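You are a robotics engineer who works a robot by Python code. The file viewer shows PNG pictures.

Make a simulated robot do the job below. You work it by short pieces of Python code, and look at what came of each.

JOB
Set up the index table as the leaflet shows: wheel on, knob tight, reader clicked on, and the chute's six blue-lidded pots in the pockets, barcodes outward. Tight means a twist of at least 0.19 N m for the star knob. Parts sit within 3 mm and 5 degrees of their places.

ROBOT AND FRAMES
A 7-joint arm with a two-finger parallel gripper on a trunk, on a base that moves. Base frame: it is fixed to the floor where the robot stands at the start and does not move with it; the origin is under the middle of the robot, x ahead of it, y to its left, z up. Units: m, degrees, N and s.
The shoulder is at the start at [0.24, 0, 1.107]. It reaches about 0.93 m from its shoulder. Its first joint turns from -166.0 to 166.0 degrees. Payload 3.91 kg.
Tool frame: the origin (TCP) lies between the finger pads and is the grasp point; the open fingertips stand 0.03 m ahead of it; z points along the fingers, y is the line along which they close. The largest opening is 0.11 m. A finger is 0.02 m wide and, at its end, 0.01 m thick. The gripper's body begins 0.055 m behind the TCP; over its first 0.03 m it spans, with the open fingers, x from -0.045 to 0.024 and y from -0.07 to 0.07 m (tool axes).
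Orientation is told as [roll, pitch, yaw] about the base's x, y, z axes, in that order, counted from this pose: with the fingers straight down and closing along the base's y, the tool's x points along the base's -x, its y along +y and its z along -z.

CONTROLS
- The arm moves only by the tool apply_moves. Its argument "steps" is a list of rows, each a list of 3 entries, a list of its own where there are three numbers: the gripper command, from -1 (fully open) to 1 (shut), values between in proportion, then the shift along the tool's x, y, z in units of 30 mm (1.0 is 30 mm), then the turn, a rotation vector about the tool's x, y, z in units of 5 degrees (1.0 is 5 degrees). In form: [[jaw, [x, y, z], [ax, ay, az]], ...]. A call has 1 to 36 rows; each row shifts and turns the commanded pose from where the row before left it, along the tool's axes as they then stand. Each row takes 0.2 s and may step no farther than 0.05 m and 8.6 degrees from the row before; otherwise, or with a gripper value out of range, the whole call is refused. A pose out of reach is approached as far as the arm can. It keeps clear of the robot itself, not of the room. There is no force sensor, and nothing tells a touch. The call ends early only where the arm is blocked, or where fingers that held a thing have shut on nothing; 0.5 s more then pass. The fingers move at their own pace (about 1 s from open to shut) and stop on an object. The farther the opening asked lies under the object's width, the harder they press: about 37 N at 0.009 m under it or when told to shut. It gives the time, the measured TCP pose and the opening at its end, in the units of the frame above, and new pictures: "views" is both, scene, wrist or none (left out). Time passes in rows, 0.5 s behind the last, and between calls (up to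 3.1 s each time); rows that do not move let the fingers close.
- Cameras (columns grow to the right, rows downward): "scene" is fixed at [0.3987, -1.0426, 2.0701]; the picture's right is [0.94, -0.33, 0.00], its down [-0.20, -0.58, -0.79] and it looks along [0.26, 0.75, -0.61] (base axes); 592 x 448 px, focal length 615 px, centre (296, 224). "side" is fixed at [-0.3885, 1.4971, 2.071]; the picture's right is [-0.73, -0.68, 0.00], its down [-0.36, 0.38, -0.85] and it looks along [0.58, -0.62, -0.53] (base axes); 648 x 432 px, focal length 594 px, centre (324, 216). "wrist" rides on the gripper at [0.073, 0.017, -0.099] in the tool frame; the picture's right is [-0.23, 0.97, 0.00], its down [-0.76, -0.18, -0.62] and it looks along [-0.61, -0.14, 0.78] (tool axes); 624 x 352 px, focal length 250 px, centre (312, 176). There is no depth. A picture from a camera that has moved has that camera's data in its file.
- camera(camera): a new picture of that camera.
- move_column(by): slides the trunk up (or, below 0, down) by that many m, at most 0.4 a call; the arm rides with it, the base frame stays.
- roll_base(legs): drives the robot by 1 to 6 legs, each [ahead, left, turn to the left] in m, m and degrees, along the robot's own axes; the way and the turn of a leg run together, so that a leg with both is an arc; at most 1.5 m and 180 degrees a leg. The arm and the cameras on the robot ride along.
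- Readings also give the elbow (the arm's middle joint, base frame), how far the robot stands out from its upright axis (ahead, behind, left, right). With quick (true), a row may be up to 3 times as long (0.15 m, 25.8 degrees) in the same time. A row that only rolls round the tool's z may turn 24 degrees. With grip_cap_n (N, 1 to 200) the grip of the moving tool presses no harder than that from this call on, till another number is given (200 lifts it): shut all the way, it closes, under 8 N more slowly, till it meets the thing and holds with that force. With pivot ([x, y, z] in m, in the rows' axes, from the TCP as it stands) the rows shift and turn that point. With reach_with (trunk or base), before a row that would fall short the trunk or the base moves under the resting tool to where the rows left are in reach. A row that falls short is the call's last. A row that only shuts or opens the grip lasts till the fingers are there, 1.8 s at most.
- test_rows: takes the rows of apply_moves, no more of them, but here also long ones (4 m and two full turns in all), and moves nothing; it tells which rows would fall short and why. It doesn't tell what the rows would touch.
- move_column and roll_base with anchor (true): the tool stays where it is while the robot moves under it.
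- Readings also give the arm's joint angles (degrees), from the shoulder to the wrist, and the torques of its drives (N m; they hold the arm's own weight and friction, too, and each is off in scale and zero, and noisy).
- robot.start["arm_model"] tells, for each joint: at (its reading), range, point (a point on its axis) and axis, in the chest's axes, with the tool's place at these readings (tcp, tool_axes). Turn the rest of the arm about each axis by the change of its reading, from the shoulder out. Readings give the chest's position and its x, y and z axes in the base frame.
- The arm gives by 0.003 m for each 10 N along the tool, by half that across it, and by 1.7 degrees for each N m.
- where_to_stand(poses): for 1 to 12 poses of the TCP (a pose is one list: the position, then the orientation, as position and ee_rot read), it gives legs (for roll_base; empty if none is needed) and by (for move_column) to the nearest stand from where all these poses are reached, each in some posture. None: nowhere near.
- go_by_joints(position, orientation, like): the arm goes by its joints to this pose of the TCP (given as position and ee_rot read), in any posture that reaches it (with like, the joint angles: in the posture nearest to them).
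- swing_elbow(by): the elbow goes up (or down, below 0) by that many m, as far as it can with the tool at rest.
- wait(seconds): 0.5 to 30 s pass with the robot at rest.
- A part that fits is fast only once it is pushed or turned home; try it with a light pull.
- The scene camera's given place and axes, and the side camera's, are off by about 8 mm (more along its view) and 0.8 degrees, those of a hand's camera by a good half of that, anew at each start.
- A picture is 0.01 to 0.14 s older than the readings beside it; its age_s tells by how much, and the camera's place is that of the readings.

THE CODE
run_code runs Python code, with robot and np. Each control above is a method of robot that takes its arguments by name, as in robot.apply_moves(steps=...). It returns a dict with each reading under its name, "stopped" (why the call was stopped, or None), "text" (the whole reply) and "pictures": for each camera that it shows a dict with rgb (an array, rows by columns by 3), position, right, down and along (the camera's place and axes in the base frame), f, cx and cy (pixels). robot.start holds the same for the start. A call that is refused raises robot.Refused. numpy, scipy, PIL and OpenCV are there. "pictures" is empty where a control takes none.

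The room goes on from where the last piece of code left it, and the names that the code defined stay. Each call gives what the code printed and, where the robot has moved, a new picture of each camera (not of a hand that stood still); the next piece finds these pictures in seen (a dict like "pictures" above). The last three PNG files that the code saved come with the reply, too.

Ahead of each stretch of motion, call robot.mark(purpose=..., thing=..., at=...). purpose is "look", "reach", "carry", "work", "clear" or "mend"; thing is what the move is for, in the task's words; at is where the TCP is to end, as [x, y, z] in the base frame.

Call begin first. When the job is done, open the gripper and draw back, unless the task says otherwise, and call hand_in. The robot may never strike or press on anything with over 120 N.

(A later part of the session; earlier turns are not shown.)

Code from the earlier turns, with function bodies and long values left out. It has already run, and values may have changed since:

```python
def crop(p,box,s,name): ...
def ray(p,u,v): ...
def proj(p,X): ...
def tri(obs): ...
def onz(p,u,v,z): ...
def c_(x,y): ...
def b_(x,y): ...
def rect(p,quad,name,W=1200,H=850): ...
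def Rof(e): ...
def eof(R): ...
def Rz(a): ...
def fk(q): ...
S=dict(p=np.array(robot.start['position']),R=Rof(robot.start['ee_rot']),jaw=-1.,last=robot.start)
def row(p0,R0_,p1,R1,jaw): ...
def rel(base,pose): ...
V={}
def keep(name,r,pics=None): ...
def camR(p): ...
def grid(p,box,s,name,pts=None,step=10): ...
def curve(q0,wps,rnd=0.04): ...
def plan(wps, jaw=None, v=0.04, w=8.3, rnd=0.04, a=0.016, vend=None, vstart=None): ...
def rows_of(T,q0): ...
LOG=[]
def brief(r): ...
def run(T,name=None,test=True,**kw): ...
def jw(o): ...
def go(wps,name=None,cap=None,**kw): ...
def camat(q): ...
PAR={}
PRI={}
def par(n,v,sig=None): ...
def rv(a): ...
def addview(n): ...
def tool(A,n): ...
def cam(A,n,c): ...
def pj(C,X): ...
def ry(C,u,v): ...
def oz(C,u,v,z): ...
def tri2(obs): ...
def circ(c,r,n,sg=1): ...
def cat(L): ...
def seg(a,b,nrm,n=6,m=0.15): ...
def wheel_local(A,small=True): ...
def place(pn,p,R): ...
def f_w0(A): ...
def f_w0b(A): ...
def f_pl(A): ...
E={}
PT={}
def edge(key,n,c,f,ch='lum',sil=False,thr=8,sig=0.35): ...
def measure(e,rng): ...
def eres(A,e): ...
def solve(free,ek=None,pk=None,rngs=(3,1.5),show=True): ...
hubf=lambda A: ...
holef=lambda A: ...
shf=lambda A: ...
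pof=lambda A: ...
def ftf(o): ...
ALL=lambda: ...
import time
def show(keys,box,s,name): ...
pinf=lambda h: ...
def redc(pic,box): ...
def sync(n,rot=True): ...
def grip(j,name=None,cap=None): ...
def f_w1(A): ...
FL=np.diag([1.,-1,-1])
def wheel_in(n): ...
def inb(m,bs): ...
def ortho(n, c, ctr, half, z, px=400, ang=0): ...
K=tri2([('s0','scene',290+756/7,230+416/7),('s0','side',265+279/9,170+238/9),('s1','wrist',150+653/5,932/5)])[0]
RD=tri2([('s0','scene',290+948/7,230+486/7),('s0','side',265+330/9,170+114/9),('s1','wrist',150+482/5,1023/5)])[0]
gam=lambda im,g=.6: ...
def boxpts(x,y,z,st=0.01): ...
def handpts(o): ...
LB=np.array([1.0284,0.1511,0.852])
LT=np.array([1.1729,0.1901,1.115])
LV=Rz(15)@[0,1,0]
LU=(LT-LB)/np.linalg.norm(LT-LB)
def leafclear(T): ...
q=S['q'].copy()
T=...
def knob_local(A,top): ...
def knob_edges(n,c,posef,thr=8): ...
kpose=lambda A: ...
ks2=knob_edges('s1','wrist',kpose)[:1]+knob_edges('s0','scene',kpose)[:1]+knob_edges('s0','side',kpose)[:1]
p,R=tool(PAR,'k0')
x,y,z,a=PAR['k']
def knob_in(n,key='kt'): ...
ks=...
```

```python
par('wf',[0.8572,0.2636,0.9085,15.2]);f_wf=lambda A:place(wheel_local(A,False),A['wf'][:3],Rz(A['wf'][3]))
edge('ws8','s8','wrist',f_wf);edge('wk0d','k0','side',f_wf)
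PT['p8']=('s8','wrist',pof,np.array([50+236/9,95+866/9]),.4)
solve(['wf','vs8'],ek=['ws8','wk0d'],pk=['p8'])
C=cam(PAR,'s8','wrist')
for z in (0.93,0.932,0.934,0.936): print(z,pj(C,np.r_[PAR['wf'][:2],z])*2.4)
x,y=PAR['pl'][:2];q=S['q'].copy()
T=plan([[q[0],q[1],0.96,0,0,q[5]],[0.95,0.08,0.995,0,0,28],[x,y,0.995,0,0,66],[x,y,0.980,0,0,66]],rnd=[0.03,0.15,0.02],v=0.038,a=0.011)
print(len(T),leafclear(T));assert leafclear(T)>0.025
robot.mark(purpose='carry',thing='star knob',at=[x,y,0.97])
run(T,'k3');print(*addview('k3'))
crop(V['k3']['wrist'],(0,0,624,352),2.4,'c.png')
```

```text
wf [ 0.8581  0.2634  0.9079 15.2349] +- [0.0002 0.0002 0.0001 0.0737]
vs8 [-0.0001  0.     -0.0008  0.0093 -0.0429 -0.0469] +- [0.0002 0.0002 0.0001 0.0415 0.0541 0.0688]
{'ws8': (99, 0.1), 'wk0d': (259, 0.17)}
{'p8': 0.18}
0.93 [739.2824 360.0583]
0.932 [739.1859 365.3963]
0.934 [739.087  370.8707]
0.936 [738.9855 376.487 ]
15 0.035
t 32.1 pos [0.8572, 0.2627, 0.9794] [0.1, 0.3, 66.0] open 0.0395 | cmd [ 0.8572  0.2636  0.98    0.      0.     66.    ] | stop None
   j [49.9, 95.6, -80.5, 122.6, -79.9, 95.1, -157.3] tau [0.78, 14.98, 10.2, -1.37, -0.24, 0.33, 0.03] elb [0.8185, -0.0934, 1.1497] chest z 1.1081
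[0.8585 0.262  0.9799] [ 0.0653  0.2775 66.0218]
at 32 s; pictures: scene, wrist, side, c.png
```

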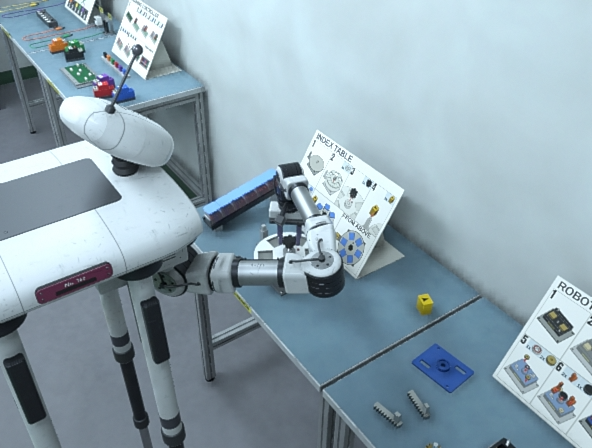

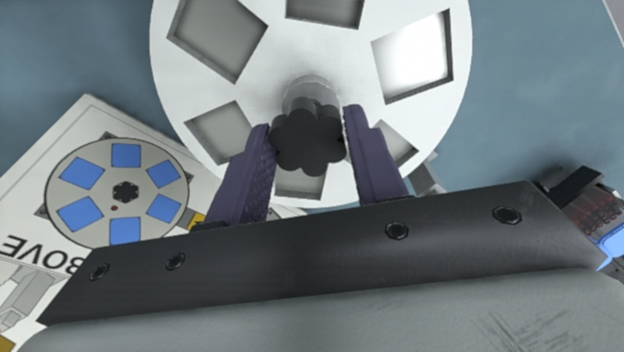

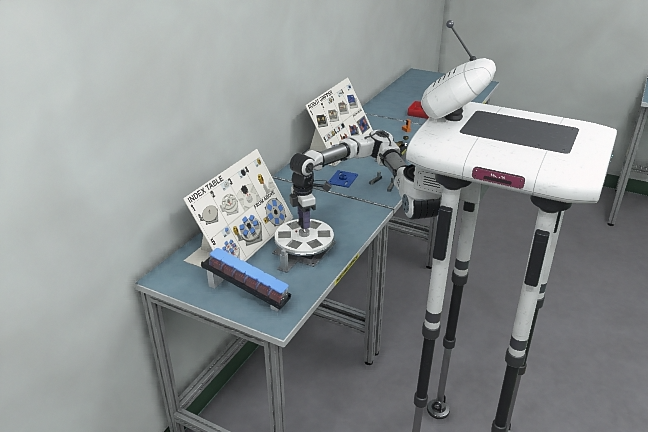

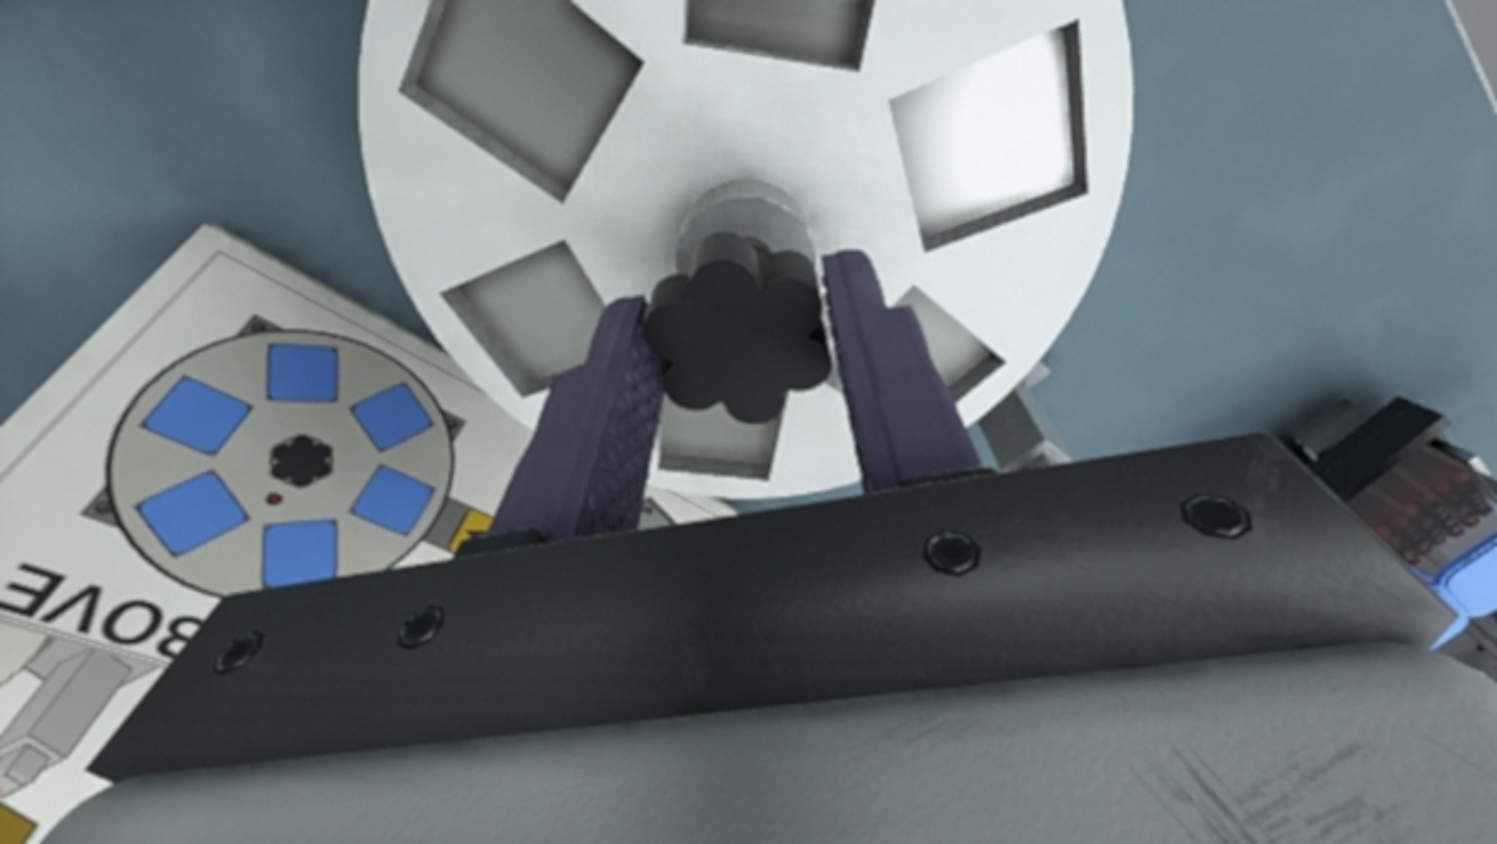

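```python
edge('wk3','k3','wrist',f_wf)
ks=knob_edges('k3','wrist',knob_in('k3'))
t=time.time();solve(ALL(),rngs=(3,1.5),show=False);print(time.time()-t)
for k in ('wc','wk','wg','pl','wf','post','kt','vk3','vs8'): print(k,PAR[k])
pk,Rk=knob_in('k3')(PAR);kb=pk+Rk@[0,0,-0.026];print(kb,kb-PAR['wf'][:3],eof(tool(PAR,'k3')[1]))
C=cam(PAR,'s8','wrist')
grid(V['s8']['wrist'],(280,115,335,170),16,'a.png',[pj(C,circ(np.r_[PAR['wf'][:2],PAR['wf'][2]+.0135],.0075,24)[0]),pj(C,circ(np.r_[PAR['wf'][:2],0.9315],.004,24)[0])])
```

```text
15.784298181533813
wc [-0.0058  0.0004  0.004  -0.4157  0.0357 -0.1701]
wk [-0.0003 -0.0005]
wg [0.1038 0.0473 0.0927 0.0217 0.014  0.0082 0.0329 0.0044]
pl [0.8572 0.2636 0.8981 0.105 ]
wf [ 0.8578  0.2635  0.9078 15.1773]
post [0.821  0.4002 0.925 ]
kt [-0.0002 -0.      0.0141 -0.0234  0.0961  0.105 ]
vk3 [ 0.0002 -0.0001  0.0002 -0.0428 -0.0413  0.0148]
vs8 [-0.0003  0.     -0.0007 -0.0028 -0.0297 -0.0739]
[0.8581 0.2622 0.9397] [ 0.0003 -0.0012  0.032 ] [ 0.0275  0.3111 66.0255]
at 32 s; pictures: a.png
```

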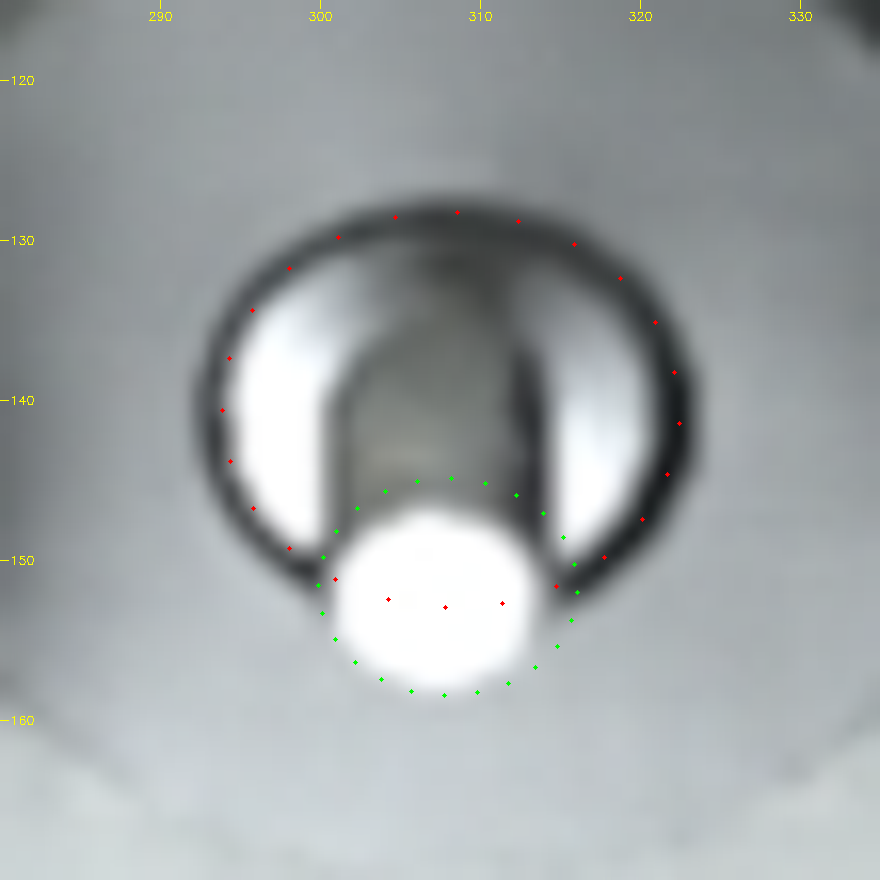

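```python
STUD=np.array([0.8576,0.2639])
def locate(n,extra=()):
    if 'p0' not in V[n]: addview(n)
    edge('w'+n,n,'wrist',f_wf);solve(['v'+n],ek=['w'+n],pk=list(extra),rngs=(4,1.5),show=False)
    p,R=tool(PAR,n);e=E['w'+n]
    print('  seen tool',p,eof(R),'minus cmd mm',np.round((p-V[n]['q'][:3])*1000,2),'n',e['ok'].sum(),'res',round(np.median(np.abs(eres(PAR,e)))*1.48,2))
    return p,R
def knobstate(n):
    PRI['kt']=(PAR['kt'].copy(),np.array([.001,.001,.002,.5,.5,20]))
    ks=knob_edges(n,'wrist',knob_in(n));solve(['kt'],ek=ks,pk=[],rngs=(5,3,1.5),show=False)
    pk,Rk=knob_in(n)(PAR);print('  knob in tool',PAR['kt'],'gap mm',round((pk[2]-0.026-PAR['wf'][2]-0.014)*1000,2),'n',[int(E[k]['ok'].sum()) for k in ks])
    for k in ks: del E[k]
sync('k3')
robot.mark(purpose='carry',thing='star knob',at=[*STUD,0.969])
go([[*STUD,0.976,0,0,66],[*STUD,0.969,0,0,66]],'k4',v=0.003,a=0.002,rnd=0.002)
locate('k4');knobstate('k4')
```

```text
sync [ 0.8985 -1.3518 -0.1378] [0.0275 0.3111 0.0255]
t 33.6 pos [0.8572, 0.2645, 0.97] [0.2, -0.1, 65.9] open 0.0396 | cmd [ 0.8576  0.2639  0.969   0.      0.     66.    ] | stop None
   j [50.0, 94.8, -81.7, 123.1, -81.2, 94.3, -157.1] tau [-0.26, 14.99, 10.32, -1.68, -0.46, -0.16, 0.03] elb [0.8171, -0.0971, 1.1425] chest z 1.1081
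  seen tool [0.8576 0.263  0.9699] [ 0.1042  0.0132 66.0348] minus cmd mm [ 0.01 -0.86  0.91] n 132 res 0.12
  knob in tool [-0.0001 -0.0001  0.0143 -0.0648  0.2989  0.3646] gap mm 7.84 n [23, 18]
at 34 s; pictures: scene, wrist, side
```

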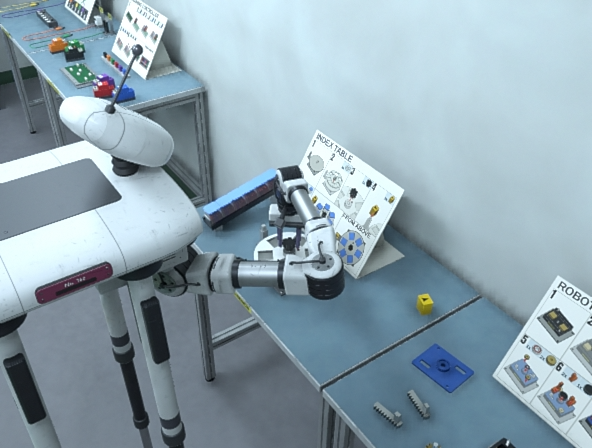

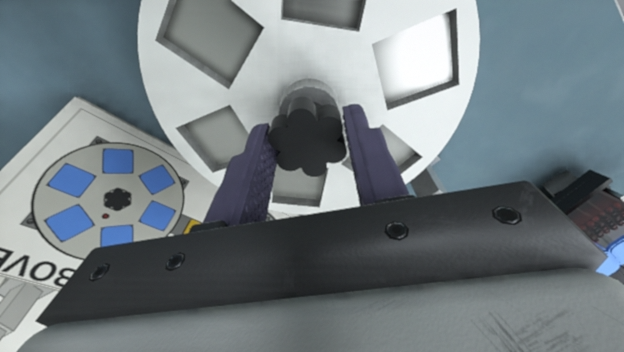

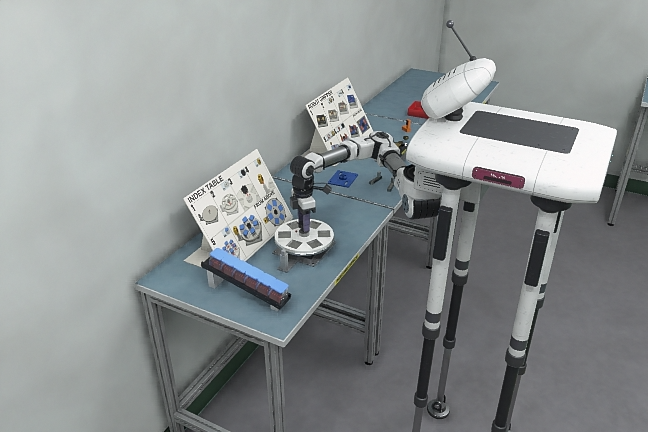

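```python
robot.mark(purpose='work',thing='star knob',at=[*STUD,0.966])
go([[*STUD,0.966,0,0,66]],'k5',v=0.002,a=0.002)
locate('k5');knobstate('k5')
```

```text
t 34.2 pos [0.8572, 0.2629, 0.9692] [0.2, -0.1, 65.9] open 0.0394 | cmd [ 0.8576  0.2639  0.966   0.      0.     66.    ] | stop None
   j [50.0, 94.8, -81.9, 123.2, -81.5, 94.2, -157.1] tau [-0.5, 13.99, 8.33, -1.11, -0.45, -0.49, 0.03] elb [0.8141, -0.0941, 1.1423] chest z 1.1083
  seen tool [0.8573 0.2627 0.9688] [ 0.0497  0.0076 65.9967] minus cmd mm [-0.28 -1.23  2.77] n 129 res 0.11
  knob in tool [-0.0001 -0.0001  0.0144 -0.0631  0.542   0.1465] gap mm 6.56 n [26, 16]
at 34 s; pictures: scene, wrist, side
```

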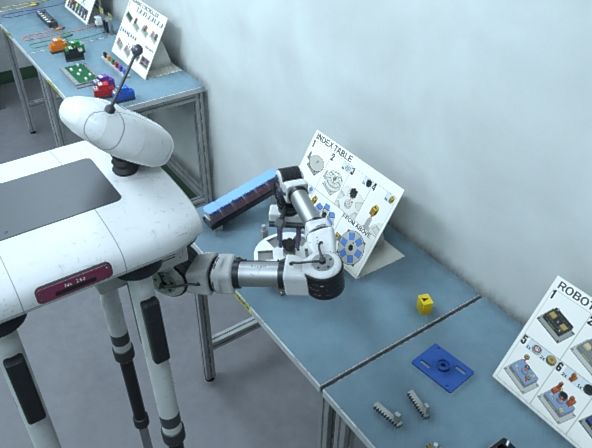

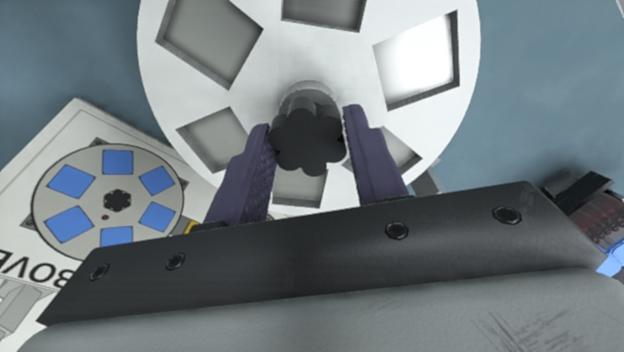

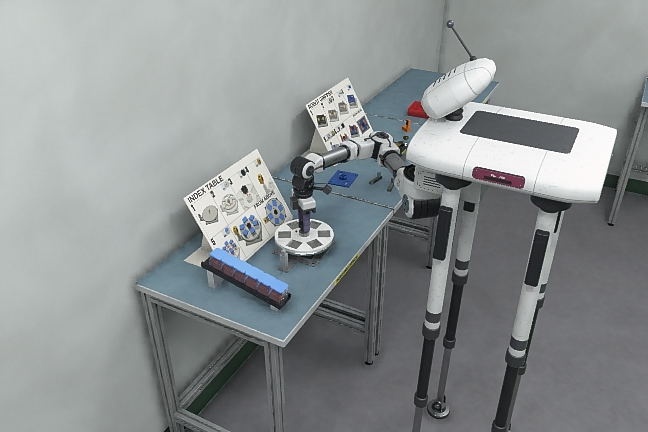

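```python
def turn_rows(deg,step=20,q=None,jaw=None,dz=0):
    q=np.array(S['q'] if q is None else q[:6]);jaw=S['jaw'] if jaw is None else jaw
    n=int(np.ceil(abs(deg)/step))+1;w=np.ones(n);w[0]=w[-1]=.5;s=np.cumsum(w)/w.sum()
    return [np.r_[q+[0,0,dz*t,0,0,deg*t],jaw] for t in s]
run(turn_rows(-160),'k6',grip_cap_n=12)
locate('k6');knobstate('k6')
```

```text
t 36.4 pos [0.8566, 0.2635, 0.9686] [0.1, -0.1, -94.0] open 0.04 | cmd [  0.8576   0.2639   0.966    0.       0.     -94.    ] | stop None
   j [51.0, 107.2, -88.5, 123.2, -74.7, 82.0, 0.4] tau [-1.32, 14.09, 8.79, -3.08, -0.45, -1.03, 0.02] elb [0.7991, -0.0881, 1.2138] chest z 1.1082
  seen tool [0.8579 0.2636 0.9682] [  0.0867  -0.0984 -93.7677] minus cmd mm [ 0.26 -0.26  2.19] n 125 res 0.1
  knob in tool [-0.0001 -0.      0.0143 -0.1269  0.4355 -0.0315] gap mm 6.06 n [24, 17]
at 36 s; pictures: scene, wrist, side
```

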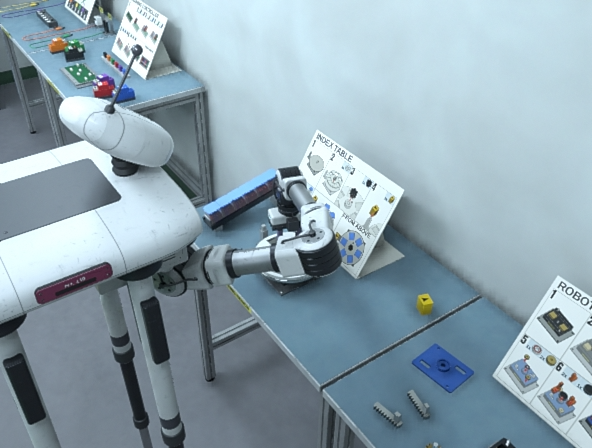

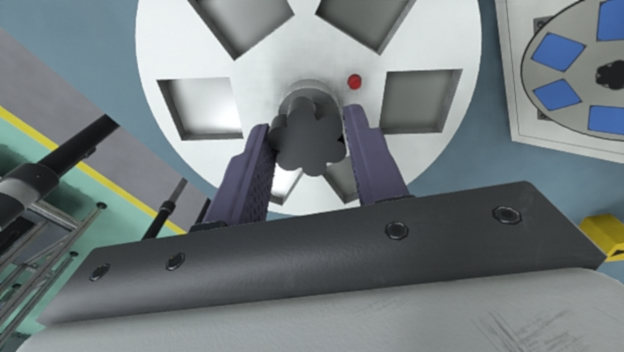

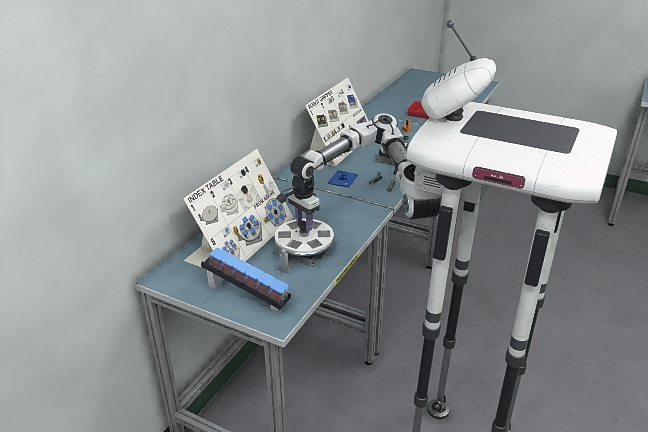

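```python
q=S['q']+[-0.0001,-0.0007,0,0,0,-8]
run([np.r_[q,1]]+turn_rows(-156,23,q),'k7')
locate('k7');knobstate('k7');print(S['last']['text'])
```

```text
t 38.5 pos [0.8568, 0.2625, 0.9677] [-0.1, 0.2, 101.9] open 0.04 | cmd [   0.8575    0.2632    0.966     0.        0.     -258.    ] | stop None
   j [51.1, 109.9, -89.8, 123.2, -73.1, 79.6, 163.8] tau [-0.94, 14.51, 8.7, -2.78, -0.14, -0.23, 0.0] elb [0.7936, -0.0871, 1.2265] chest z 1.1064
  seen tool [0.8575 0.2625 0.9676] [ -0.1319   0.113  102.0998] minus cmd mm [-0.03 -0.72  1.64] n 115 res 0.11
  knob in tool [-0.0003 -0.0001  0.0144 -0.1624  0.5044 -0.0342] gap mm 5.4 n [27, 10]
time: 38.5
position: [0.8568, 0.2625, 0.9677]
ee_rot: [-0.1, 0.2, 101.9]
opening: 0.04
joint angles: [51.1, 109.9, -89.8, 123.2, -73.1, 79.6, 163.8]
joint torques: [-0.94, 14.51, 8.7, -2.78, -0.14, -0.23, 0.0]
elbow: [0.7936, -0.0871, 1.2265]
joints allow a turn about the tool's z of: [10.0, -340.0]
trunk travel left (down, up): [-0.622, 0.061]
robot x, y, heading: [0.2692, 0.0192, 15.0]
stands out: [0.687, 0.34, 0.34, 0.34]
chest position: [0.406, 0.0564, 1.1064]
chest axes: [[0.9656, 0.26, 0.0003], [-0.26, 0.9656, 0.0002], [-0.0003, -0.0003, 1.0]]
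at 38 s; pictures: scene, wrist, side
```

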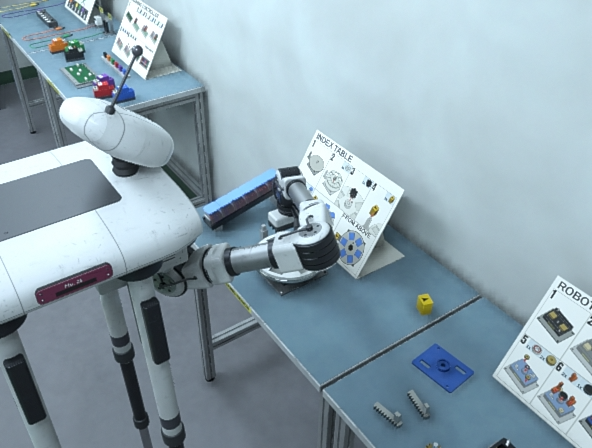

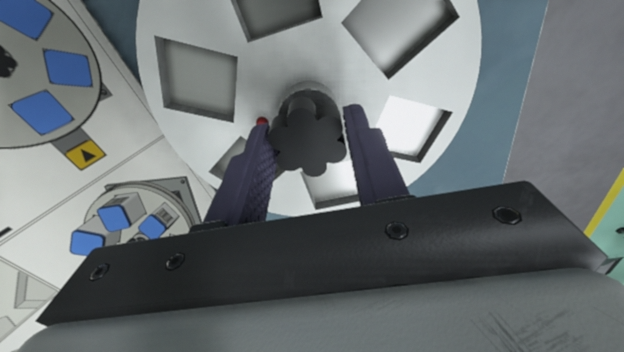

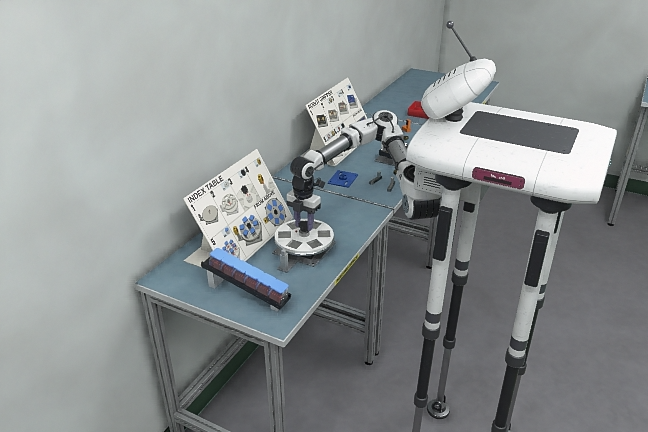

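```python
def regrip_rows(back=300,dz=0.0):
    q=S['q'].copy();o=jw(0.052)
    T=[np.r_[q,o]]
    q1=q+[0,0,dz,0,0,8];T+=[np.r_[q1,o]]+turn_rows(back-8,23.5,q1,o)
    T+=[np.r_[T[-1][:6],o],np.r_[T[-1][:6],1]]
    return T
def stroke_rows(deg=300,dz=-0.001):
    q1=S['q']+[0,0,dz,0,0,-8]
    return [np.r_[q1,1]]+turn_rows(-(deg-8),23.5,q1,1)
robot.mark(purpose='work',thing='star knob',at=[0.8575,0.2632,0.9655])
run(regrip_rows(300,0.0005),'k8');locate('k8');knobstate('k8')
assert 0.038<S['last']['opening']<0.043
run(stroke_rows(),'k9');locate('k9');knobstate('k9')
C=cam(PAR,'k9','side');pk,Rk=knob_in('k9')(PAR)
grid(V['k8']['side'],(285,212,325,245),25,'a.png')
grid(V['k8']['wrist'],(245,60,375,200),7,'b.png')
```

```text
t 43.8 pos [0.8559, 0.2641, 0.9672] [0.0, -0.1, 41.8] open 0.0401 | cmd [ 0.8575  0.2632  0.9665  0.      0.     42.    ] | stop None
   j [49.7, 92.6, -80.2, 123.2, -82.6, 96.7, -132.7] tau [0.36, 15.44, 10.4, -1.19, -0.1, 0.2, -0.02] elb [0.8169, -0.0925, 1.1259] chest z 1.103
  seen tool [0.8574 0.2631 0.9667] [-0.0455 -0.1135 42.0234] minus cmd mm [-0.07 -0.08  0.21] n 128 res 0.11
  knob in tool [ 0.0003 -0.0002  0.0135 -0.2059  0.6817 -0.1695] gap mm 5.42 n [28, 17]
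t 47.2 pos [0.857, 0.264, 0.9663] [0.1, 0.0, 101.7] open 0.0401 | cmd [   0.8575    0.2632    0.9655    0.        0.     -258.    ] | stop None
   j [51.1, 110.3, -90.4, 123.3, -73.0, 78.6, 163.6] tau [-0.13, 14.97, 9.69, -2.91, -0.11, 0.03, -0.01] elb [0.7975, -0.0874, 1.2307] chest z 1.1063
  seen tool [0.8575 0.2628 0.9657] [ -0.0056  -0.0891 102.0775] minus cmd mm [-0.03 -0.38  0.22] n 116 res 0.12
  knob in tool [ 0.0002 -0.0002  0.0136 -0.274   0.5815 -0.1094] gap mm 4.38 n [28, 9]
at 47 s; pictures: scene, wrist, side, a.png, b.png
```

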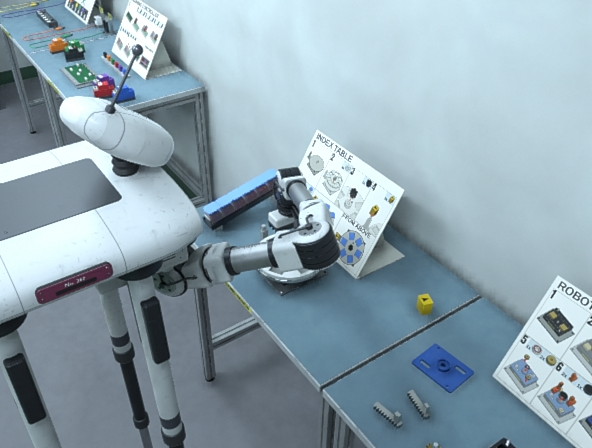

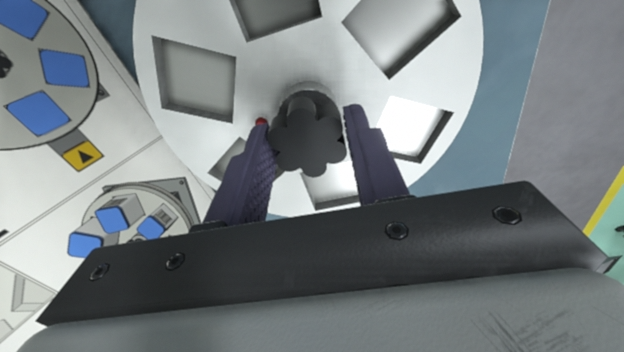

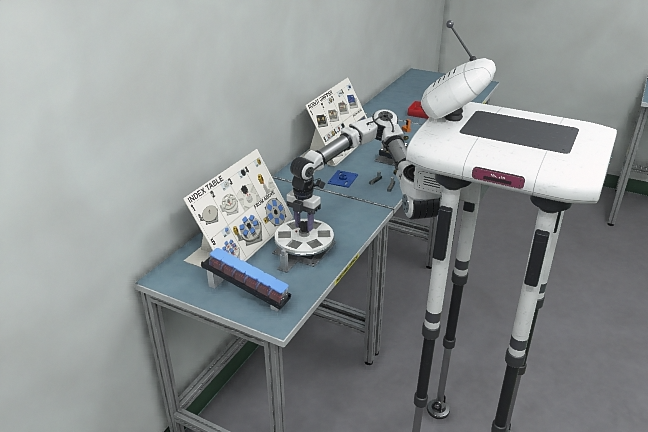

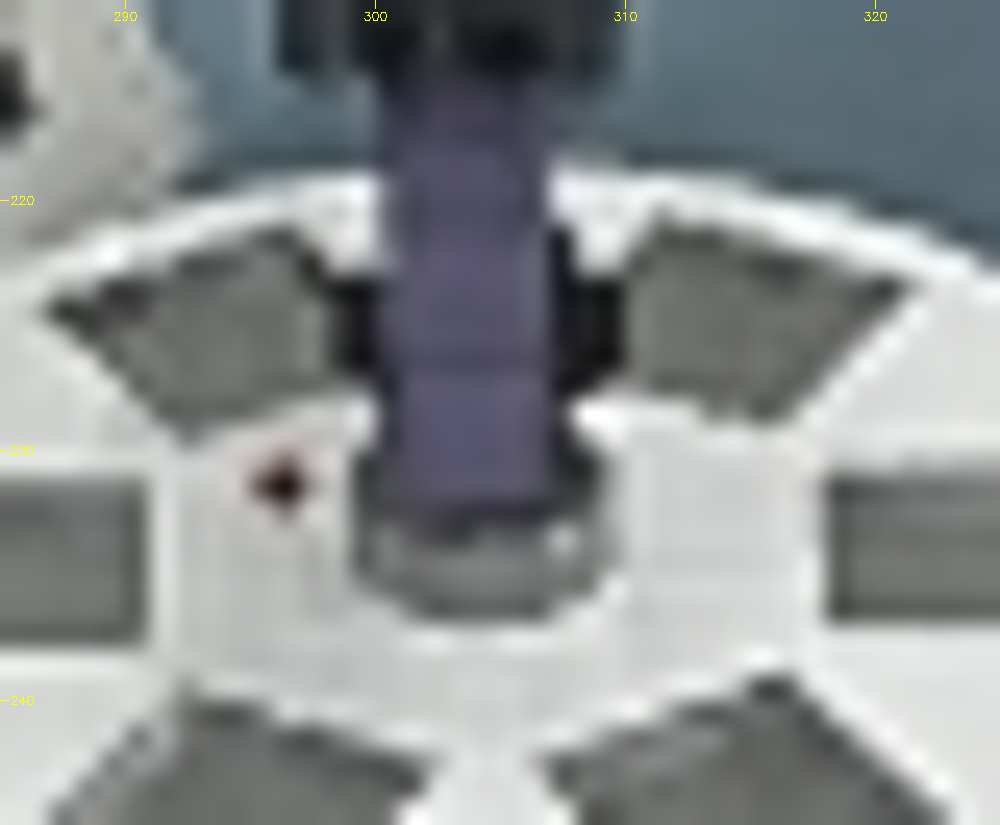

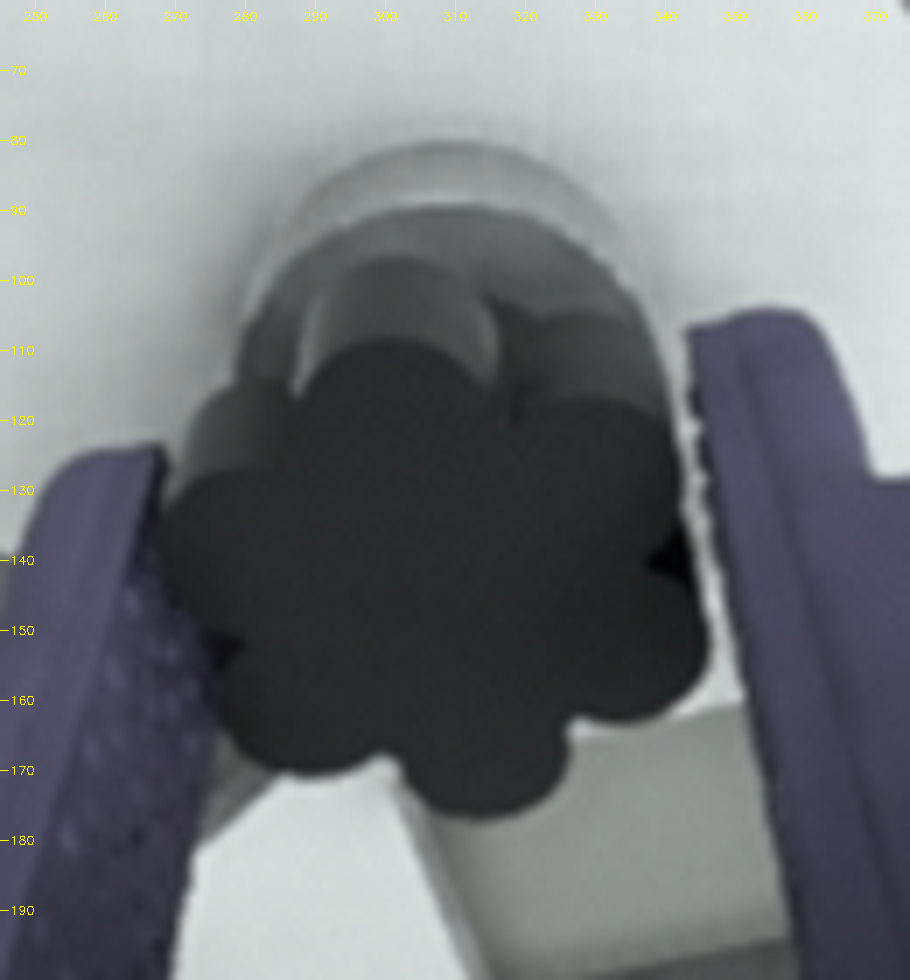

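```python
for i in range(2):
    run(regrip_rows(300,0.0),grip_cap_n=9)
    assert 0.038<S['last']['opening']<0.043
    n=f'k1{i}';run(stroke_rows(),n);locate(n);knobstate(n)
    if abs(S['last']['joint torques'][6])>0.15 or abs(PAR['kt'][5])>3: break
```

```text
t 52.3 pos [0.8574, 0.2635, 0.9662] [0.2, -0.3, 42.1] open 0.0401 | cmd [ 0.8575  0.2632  0.9655  0.      0.     42.    ] | stop None
   j [49.9, 92.5, -80.7, 123.4, -82.9, 96.0, -133.0] tau [0.35, 15.03, 10.12, -0.8, -0.11, 0.15, -0.04] elb [0.816, -0.0928, 1.13] chest z 1.1063
t 55.7 pos [0.8568, 0.2639, 0.9643] [0.2, -0.3, 101.9] open 0.0402 | cmd [   0.8575    0.2632    0.9645    0.        0.     -258.    ] | stop None
   j [51.2, 110.8, -90.7, 123.3, -72.6, 77.9, 163.2] tau [0.12, 15.04, 9.7, -2.53, -0.15, 0.3, 0.01] elb [0.7923, -0.0887, 1.2333] chest z 1.1077
  seen tool [0.8576 0.2628 0.9652] [  0.0335  -0.3064 102.2387] minus cmd mm [ 0.05 -0.43  0.67] n 117 res 0.14
  knob in tool [ 0.0003 -0.0001  0.0139 -0.3853  0.5473 -0.1224] gap mm 3.45 n [28, 9]
t 61.3 pos [0.8572, 0.2637, 0.9648] [0.0, -0.3, 42.1] open 0.0401 | cmd [ 0.8575  0.2632  0.9645  0.      0.     42.    ] | stop None
   j [49.4, 90.3, -79.7, 123.4, -84.1, 98.3, -132.7] tau [0.19, 15.23, 9.88, -1.04, -0.11, 0.22, -0.05] elb [0.8162, -0.0898, 1.1166] chest z 1.1074
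t 64.7 pos [0.8562, 0.2626, 0.9649] [-0.1, -0.2, 102.0] open 0.0397 | cmd [   0.8575    0.2632    0.9635    0.        0.     -258.    ] | stop None
   j [51.2, 109.9, -90.4, 123.5, -73.5, 78.7, 163.7] tau [-0.07, 14.9, 9.47, -2.96, -0.05, 0.31, 0.06] elb [0.7966, -0.0891, 1.2256] chest z 1.1069
  seen tool [0.8575 0.2627 0.9645] [ -0.1675  -0.1717 102.1278] minus cmd mm [-0.04 -0.48  1.03] n 116 res 0.11
  knob in tool [ 0.0002 -0.0001  0.0144 -0.3086  0.5143 -0.1911] gap mm 2.32 n [27, 10]
at 65 s; pictures: scene, wrist, side
```

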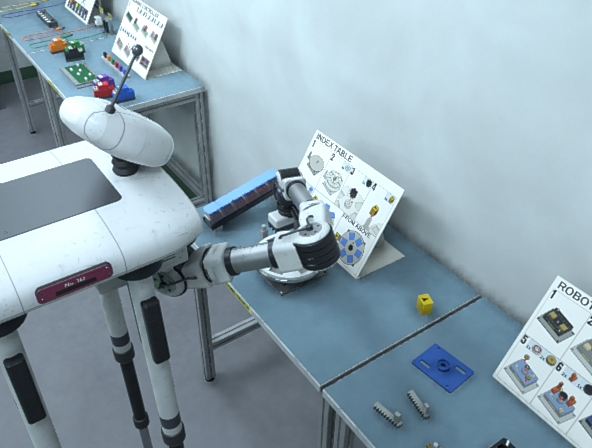

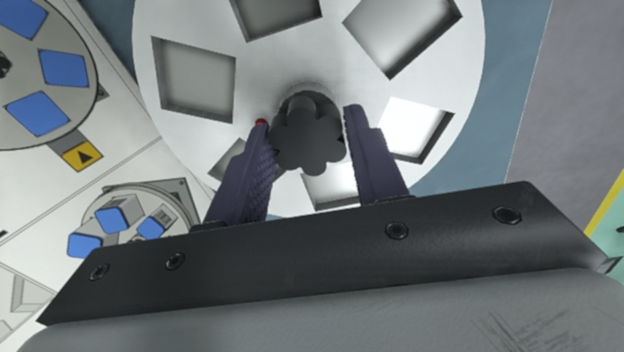

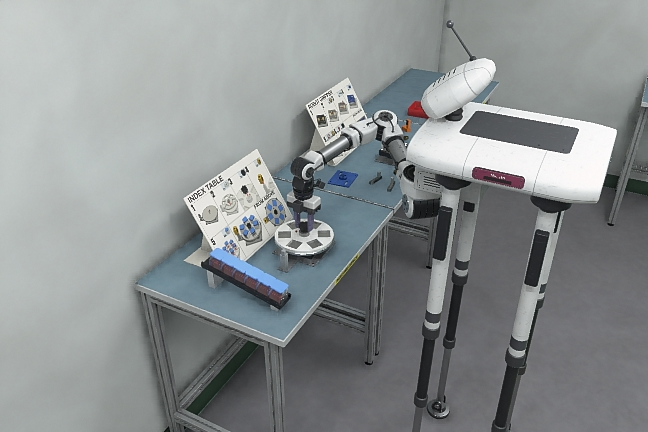

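```python
run(regrip_rows(300,-0.0004))
assert 0.038<S['last']['opening']<0.043
n='k12';run(stroke_rows(),n);locate(n);knobstate(n)
```

```text
t 70.1 pos [0.8555, 0.2638, 0.9637] [0.0, -0.2, 42.1] open 0.04 | cmd [ 0.8575  0.2632  0.9631  0.      0.     42.    ] | stop None
   j [49.4, 90.5, -80.0, 123.4, -84.2, 98.0, -132.6] tau [-1.11, 15.34, 9.98, -0.17, 0.07, -0.4, 0.01] elb [0.815, -0.0934, 1.1175] chest z 1.1054
t 73.6 pos [0.856, 0.2644, 0.9629] [-0.3, -0.3, 102.1] open 0.0404 | cmd [   0.8575    0.2632    0.9621    0.        0.     -258.    ] | stop None
   j [51.1, 109.0, -90.1, 123.7, -74.3, 79.2, 164.0] tau [0.5, 14.52, 9.33, -3.58, -0.5, 0.62, -0.01] elb [0.7958, -0.0896, 1.2225] chest z 1.1059
  seen tool [0.8572 0.2636 0.9627] [ -0.3893  -0.273  102.2396] minus cmd mm [-0.34  0.39  0.65] n 110 res 0.13
  knob in tool [ 0.0018 -0.0003  0.0156 -0.2993  0.521  10.5775] gap mm -0.65 n [6, 11]
at 74 s; pictures: scene, wrist, side
```

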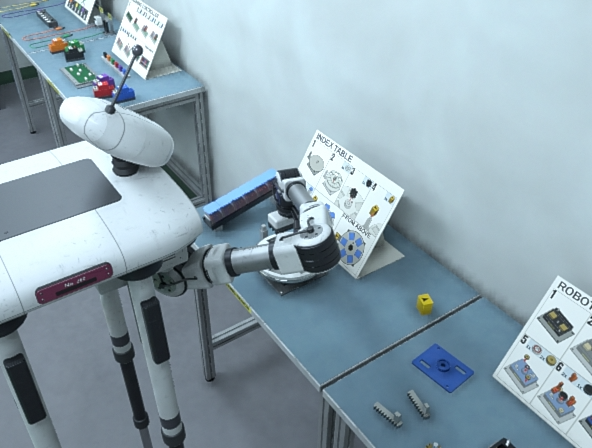

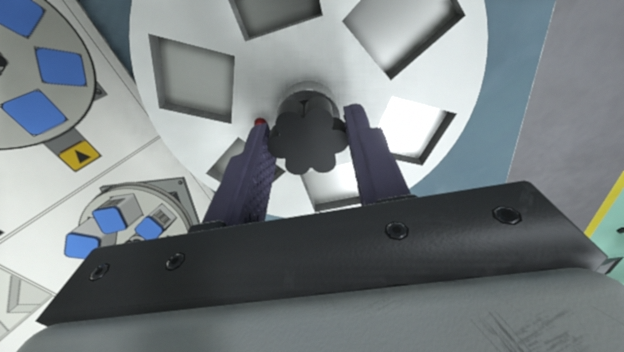

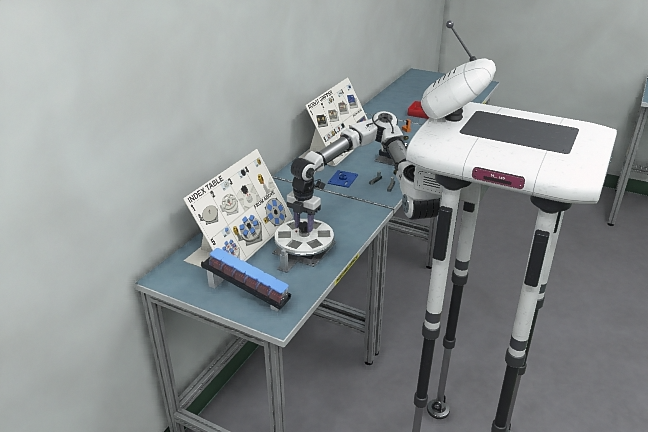

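```python
def knobstate(n,a0=None,pic=None):
    best=None
    for a in ([a0] if a0 is not None else range(0,60,10)):
        par('kt',[0.0002,-0.0001,0.014,0,0,a],np.array([.001,.001,.002,.4,.4,20]))
        ks=knob_edges(n,'wrist',knob_in(n));solve(['kt'],ek=ks,pk=[],rngs=(4,2,1.5),show=False)
        sc_=sum((np.abs(eres(PAR,E[k]))<.3).sum() for k in ks)
        if best is None or sc_>best[0]: best=(sc_,PAR['kt'].copy())
    PAR['kt']=best[1]
    for k in ks: measure(E[k],1.5)
    pk,Rk=knob_in(n)(PAR);ang=np.degrees(np.arctan2(Rk[1,0],Rk[0,0]))%60
    print('  knob in tool',PAR['kt'],'gap mm',round((pk[2]-0.026-PAR['wf'][2]-0.014)*1000,2),'inl',best[0],'world angle',round(ang,2),'centre',pk)
    if pic: show(ks,(245,75,375,200),8,pic)
    for k in ks: del E[k]
knobstate('k11');knobstate('k12',pic='a.png')
print([r['joint torques'][6] for q,r in LOG])
```

```text
knob in tool [ 0.0001 -0.0001  0.0144 -0.1369  0.047  -0.2326] gap mm 2.38 inl 35 world angle 41.9 centre [0.8576 0.2627 0.9502]
  knob in tool [ 0.0009 -0.0002  0.0136 -0.1925  0.0097 23.8142] gap mm 1.35 inl 35 world angle 6.05 centre [0.8576 0.2629 0.9491]
[-0.07, 0.01, -0.01, -0.1, 0.01, -0.07, -0.03, -0.05, 0.04, 0.03, -0.01, 0.03, 0.03, 0.03, 0.02, 0.0, -0.02, -0.01, -0.04, 0.01, -0.05, 0.06, 0.01, -0.01]
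at 74 s; pictures: a.png
```

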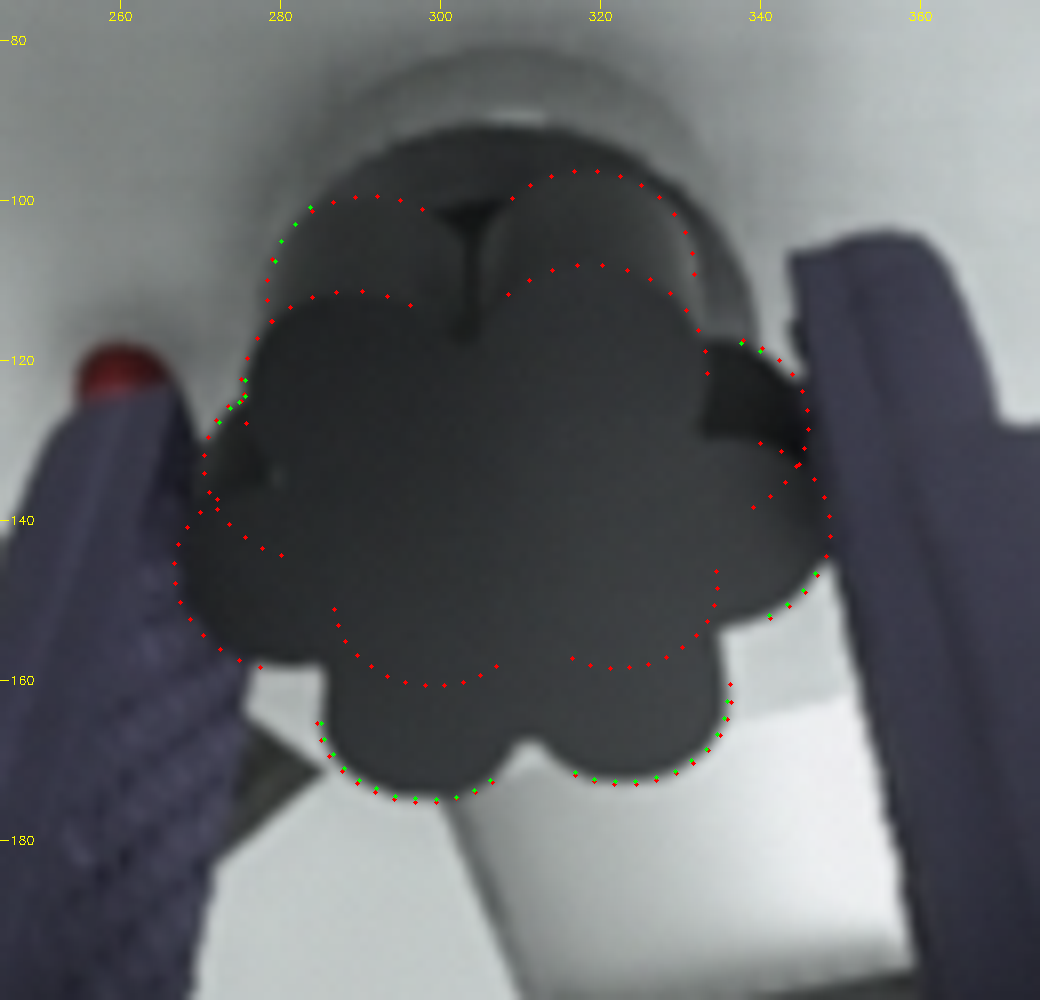

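```python
q=S['q'].copy()
run([np.r_[q,1]]*2+[np.r_[q+[0,0,0,0,0,-a],1] for a in (1,2,3)],'k13',grip_cap_n=20)
locate('k13');knobstate('k13',24);print(S['last']['text'])
```

```text
t 75.4 pos [0.856, 0.2637, 0.9639] [-0.1, -0.3, 99.1] open 0.0394 | cmd [   0.8575    0.2632    0.9621    0.        0.     -261.    ] | stop None
   j [51.2, 109.3, -90.3, 123.5, -73.9, 79.0, 166.8] tau [0.86, 14.78, 9.85, -2.48, -0.33, 0.32, -0.01] elb [0.7978, -0.09, 1.2233] chest z 1.1062
  seen tool [0.8574 0.2628 0.9627] [-0.1829 -0.2721 99.1845] minus cmd mm [-0.1  -0.37  0.63] n 117 res 0.1
  knob in tool [ 0.0001 -0.0001  0.0135 -0.0105 -0.023  26.9842] gap mm 1.46 inl 29 world angle 6.17 centre [0.8576 0.2628 0.9492]
time: 75.4
position: [0.856, 0.2637, 0.9639]
ee_rot: [-0.1, -0.3, 99.1]
opening: 0.0394
joint angles: [51.2, 109.3, -90.3, 123.5, -73.9, 79.0, 166.8]
joint torques: [0.86, 14.78, 9.85, -2.48, -0.33, 0.32, -0.01]
elbow: [0.7978, -0.09, 1.2233]
joints allow a turn about the tool's z of: [10.0, -340.0]
trunk travel left (down, up): [-0.622, 0.061]
robot x, y, heading: [0.2692, 0.0192, 15.0]
stands out: [0.688, 0.34, 0.34, 0.34]
chest position: [0.4055, 0.0573, 1.1062]
chest axes: [[0.9656, 0.26, 0.0], [-0.26, 0.9656, 0.0], [0.0, 0.0, 1.0]]
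at 75 s; pictures: scene, wrist, side
```

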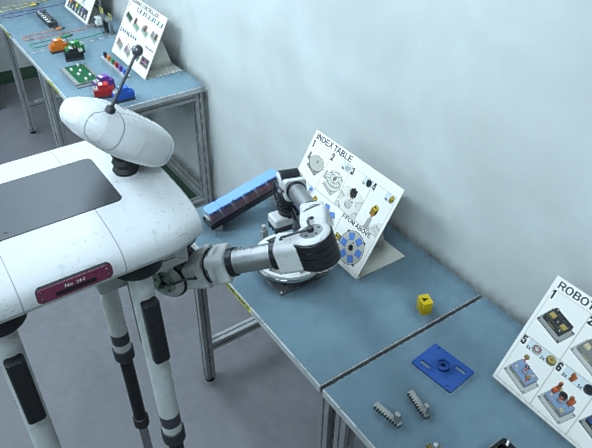

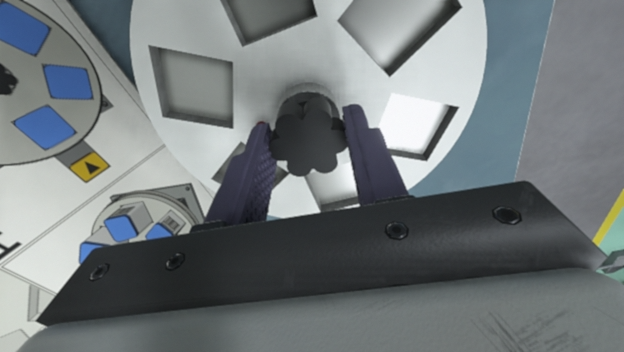

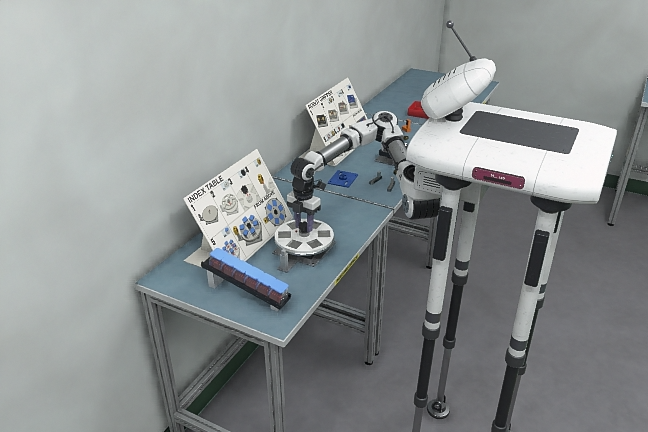

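```python
run(regrip_rows(267,0.0),'k14',grip_cap_n=25);locate('k14');knobstate('k14',0)
assert 0.038<S['last']['opening']<0.043
run(turn_rows(-20,10),'k15');locate('k15');knobstate('k15')
```

```text
t 80.7 pos [0.8576, 0.2637, 0.9623] [-0.1, 0.2, 5.9] open 0.0397 | cmd [0.8575 0.2632 0.9621 0.     0.     6.    ] | stop None
   j [49.6, 91.0, -80.6, 123.4, -83.9, 97.2, -96.6] tau [-0.39, 15.06, 10.72, -0.69, -0.46, -0.42, -0.03] elb [0.8174, -0.0925, 1.118] chest z 1.1064
  seen tool [0.8572 0.2632 0.9628] [-0.0243  0.0759  5.9393] minus cmd mm [-0.31  0.05  0.67] n 129 res 0.11
  knob in tool [-0.0001 -0.0001  0.0134 -0.0058  0.2282  0.0945] gap mm 1.54 inl 38 world angle 6.03 centre [0.8573 0.2632 0.9493]
t 81.8 pos [0.8579, 0.2636, 0.9624] [0.0, 0.1, -13.6] open 0.0405 | cmd [  0.8575   0.2632   0.9621   0.       0.     -14.    ] | stop None
   j [49.8, 92.0, -81.2, 123.3, -83.3, 96.3, -77.2] tau [-0.7, 14.6, 10.81, -0.82, 0.0, -0.57, 0.34] elb [0.8145, -0.095, 1.125] chest z 1.1064
  seen tool [0.8575 0.2633 0.9629] [ -0.0129   0.0963 -13.532 ] minus cmd mm [0.04 0.13 0.76] n 131 res 0.12
  knob in tool [ 0.0002 -0.0001  0.0134  0.0438  0.1986 19.7202] gap mm 1.65 inl 39 world angle 6.19 centre [0.8573 0.2633 0.9494]
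at 82 s; pictures: scene, wrist, side
```

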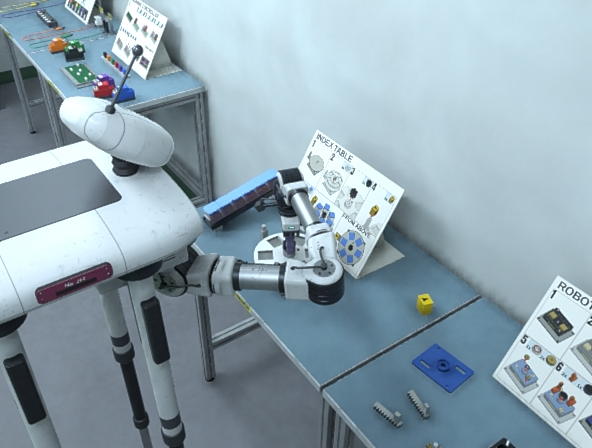

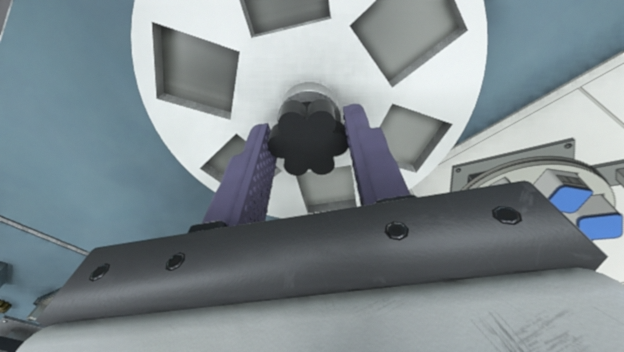

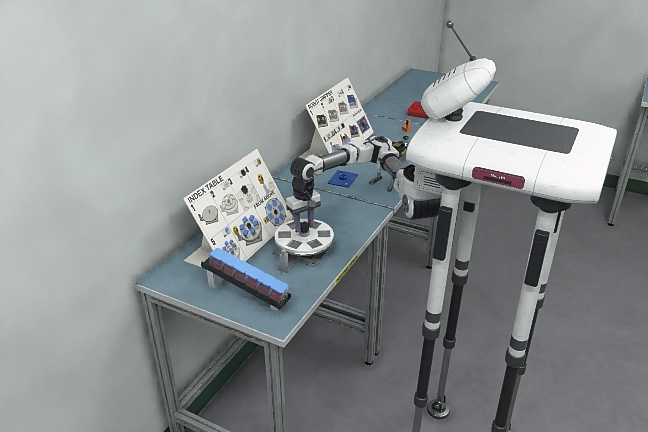

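```python
q=S['q'].copy()
robot.mark(purpose='clear',thing='star knob',at=[q[0],q[1],1.01])
grip(jw(0.06))
T=plan([[q[0],q[1],1.015,0,0,q[5]],[0.96,0.06,1.01,0,0,-8],[RD[0],RD[1],0.985,0,0,-3],[RD[0],RD[1],0.94,0,0,-3]],rnd=[0.025,0.15,0.03],v=0.04,a=0.012)
print(len(T),leafclear(T));assert leafclear(T)>0.025
robot.mark(purpose='reach',thing='reader',at=[RD[0],RD[1],0.893])
run(T,'r0');print(*addview('r0'))
grid(V['r0']['wrist'],(255,60,375,180),8,'a.png')
```

```text
t 82.6 pos [0.8566, 0.2634, 0.963] [-0.1, 0.1, -14.0] open 0.0603 | cmd [  0.8575   0.2632   0.9621   0.       0.     -14.    ] | stop None
   j [49.6, 92.1, -81.2, 123.1, -83.3, 96.2, -76.8] tau [0.2, 15.86, 10.13, -1.04, -0.2, 0.38, 0.04] elb [0.817, -0.095, 1.1248] chest z 1.1064
16 0.089
t 86.2 pos [1.1544, -0.024, 0.9391] [0.3, 0.0, -3.3] open 0.0603 | cmd [ 1.1549 -0.0223  0.94    0.      0.     -3.    ] | stop None
   j [53.7, 92.2, -87.5, 58.7, -89.2, 93.2, -156.6] tau [-0.19, 23.56, 9.24, -0.56, -0.27, 0.3, 0.03] elb [0.8045, -0.1151, 1.1224] chest z 1.1083
[ 1.1529 -0.0215  0.9399] [ 0.3077  0.0103 -3.267 ]
at 86 s; pictures: scene, wrist, side, a.png
```

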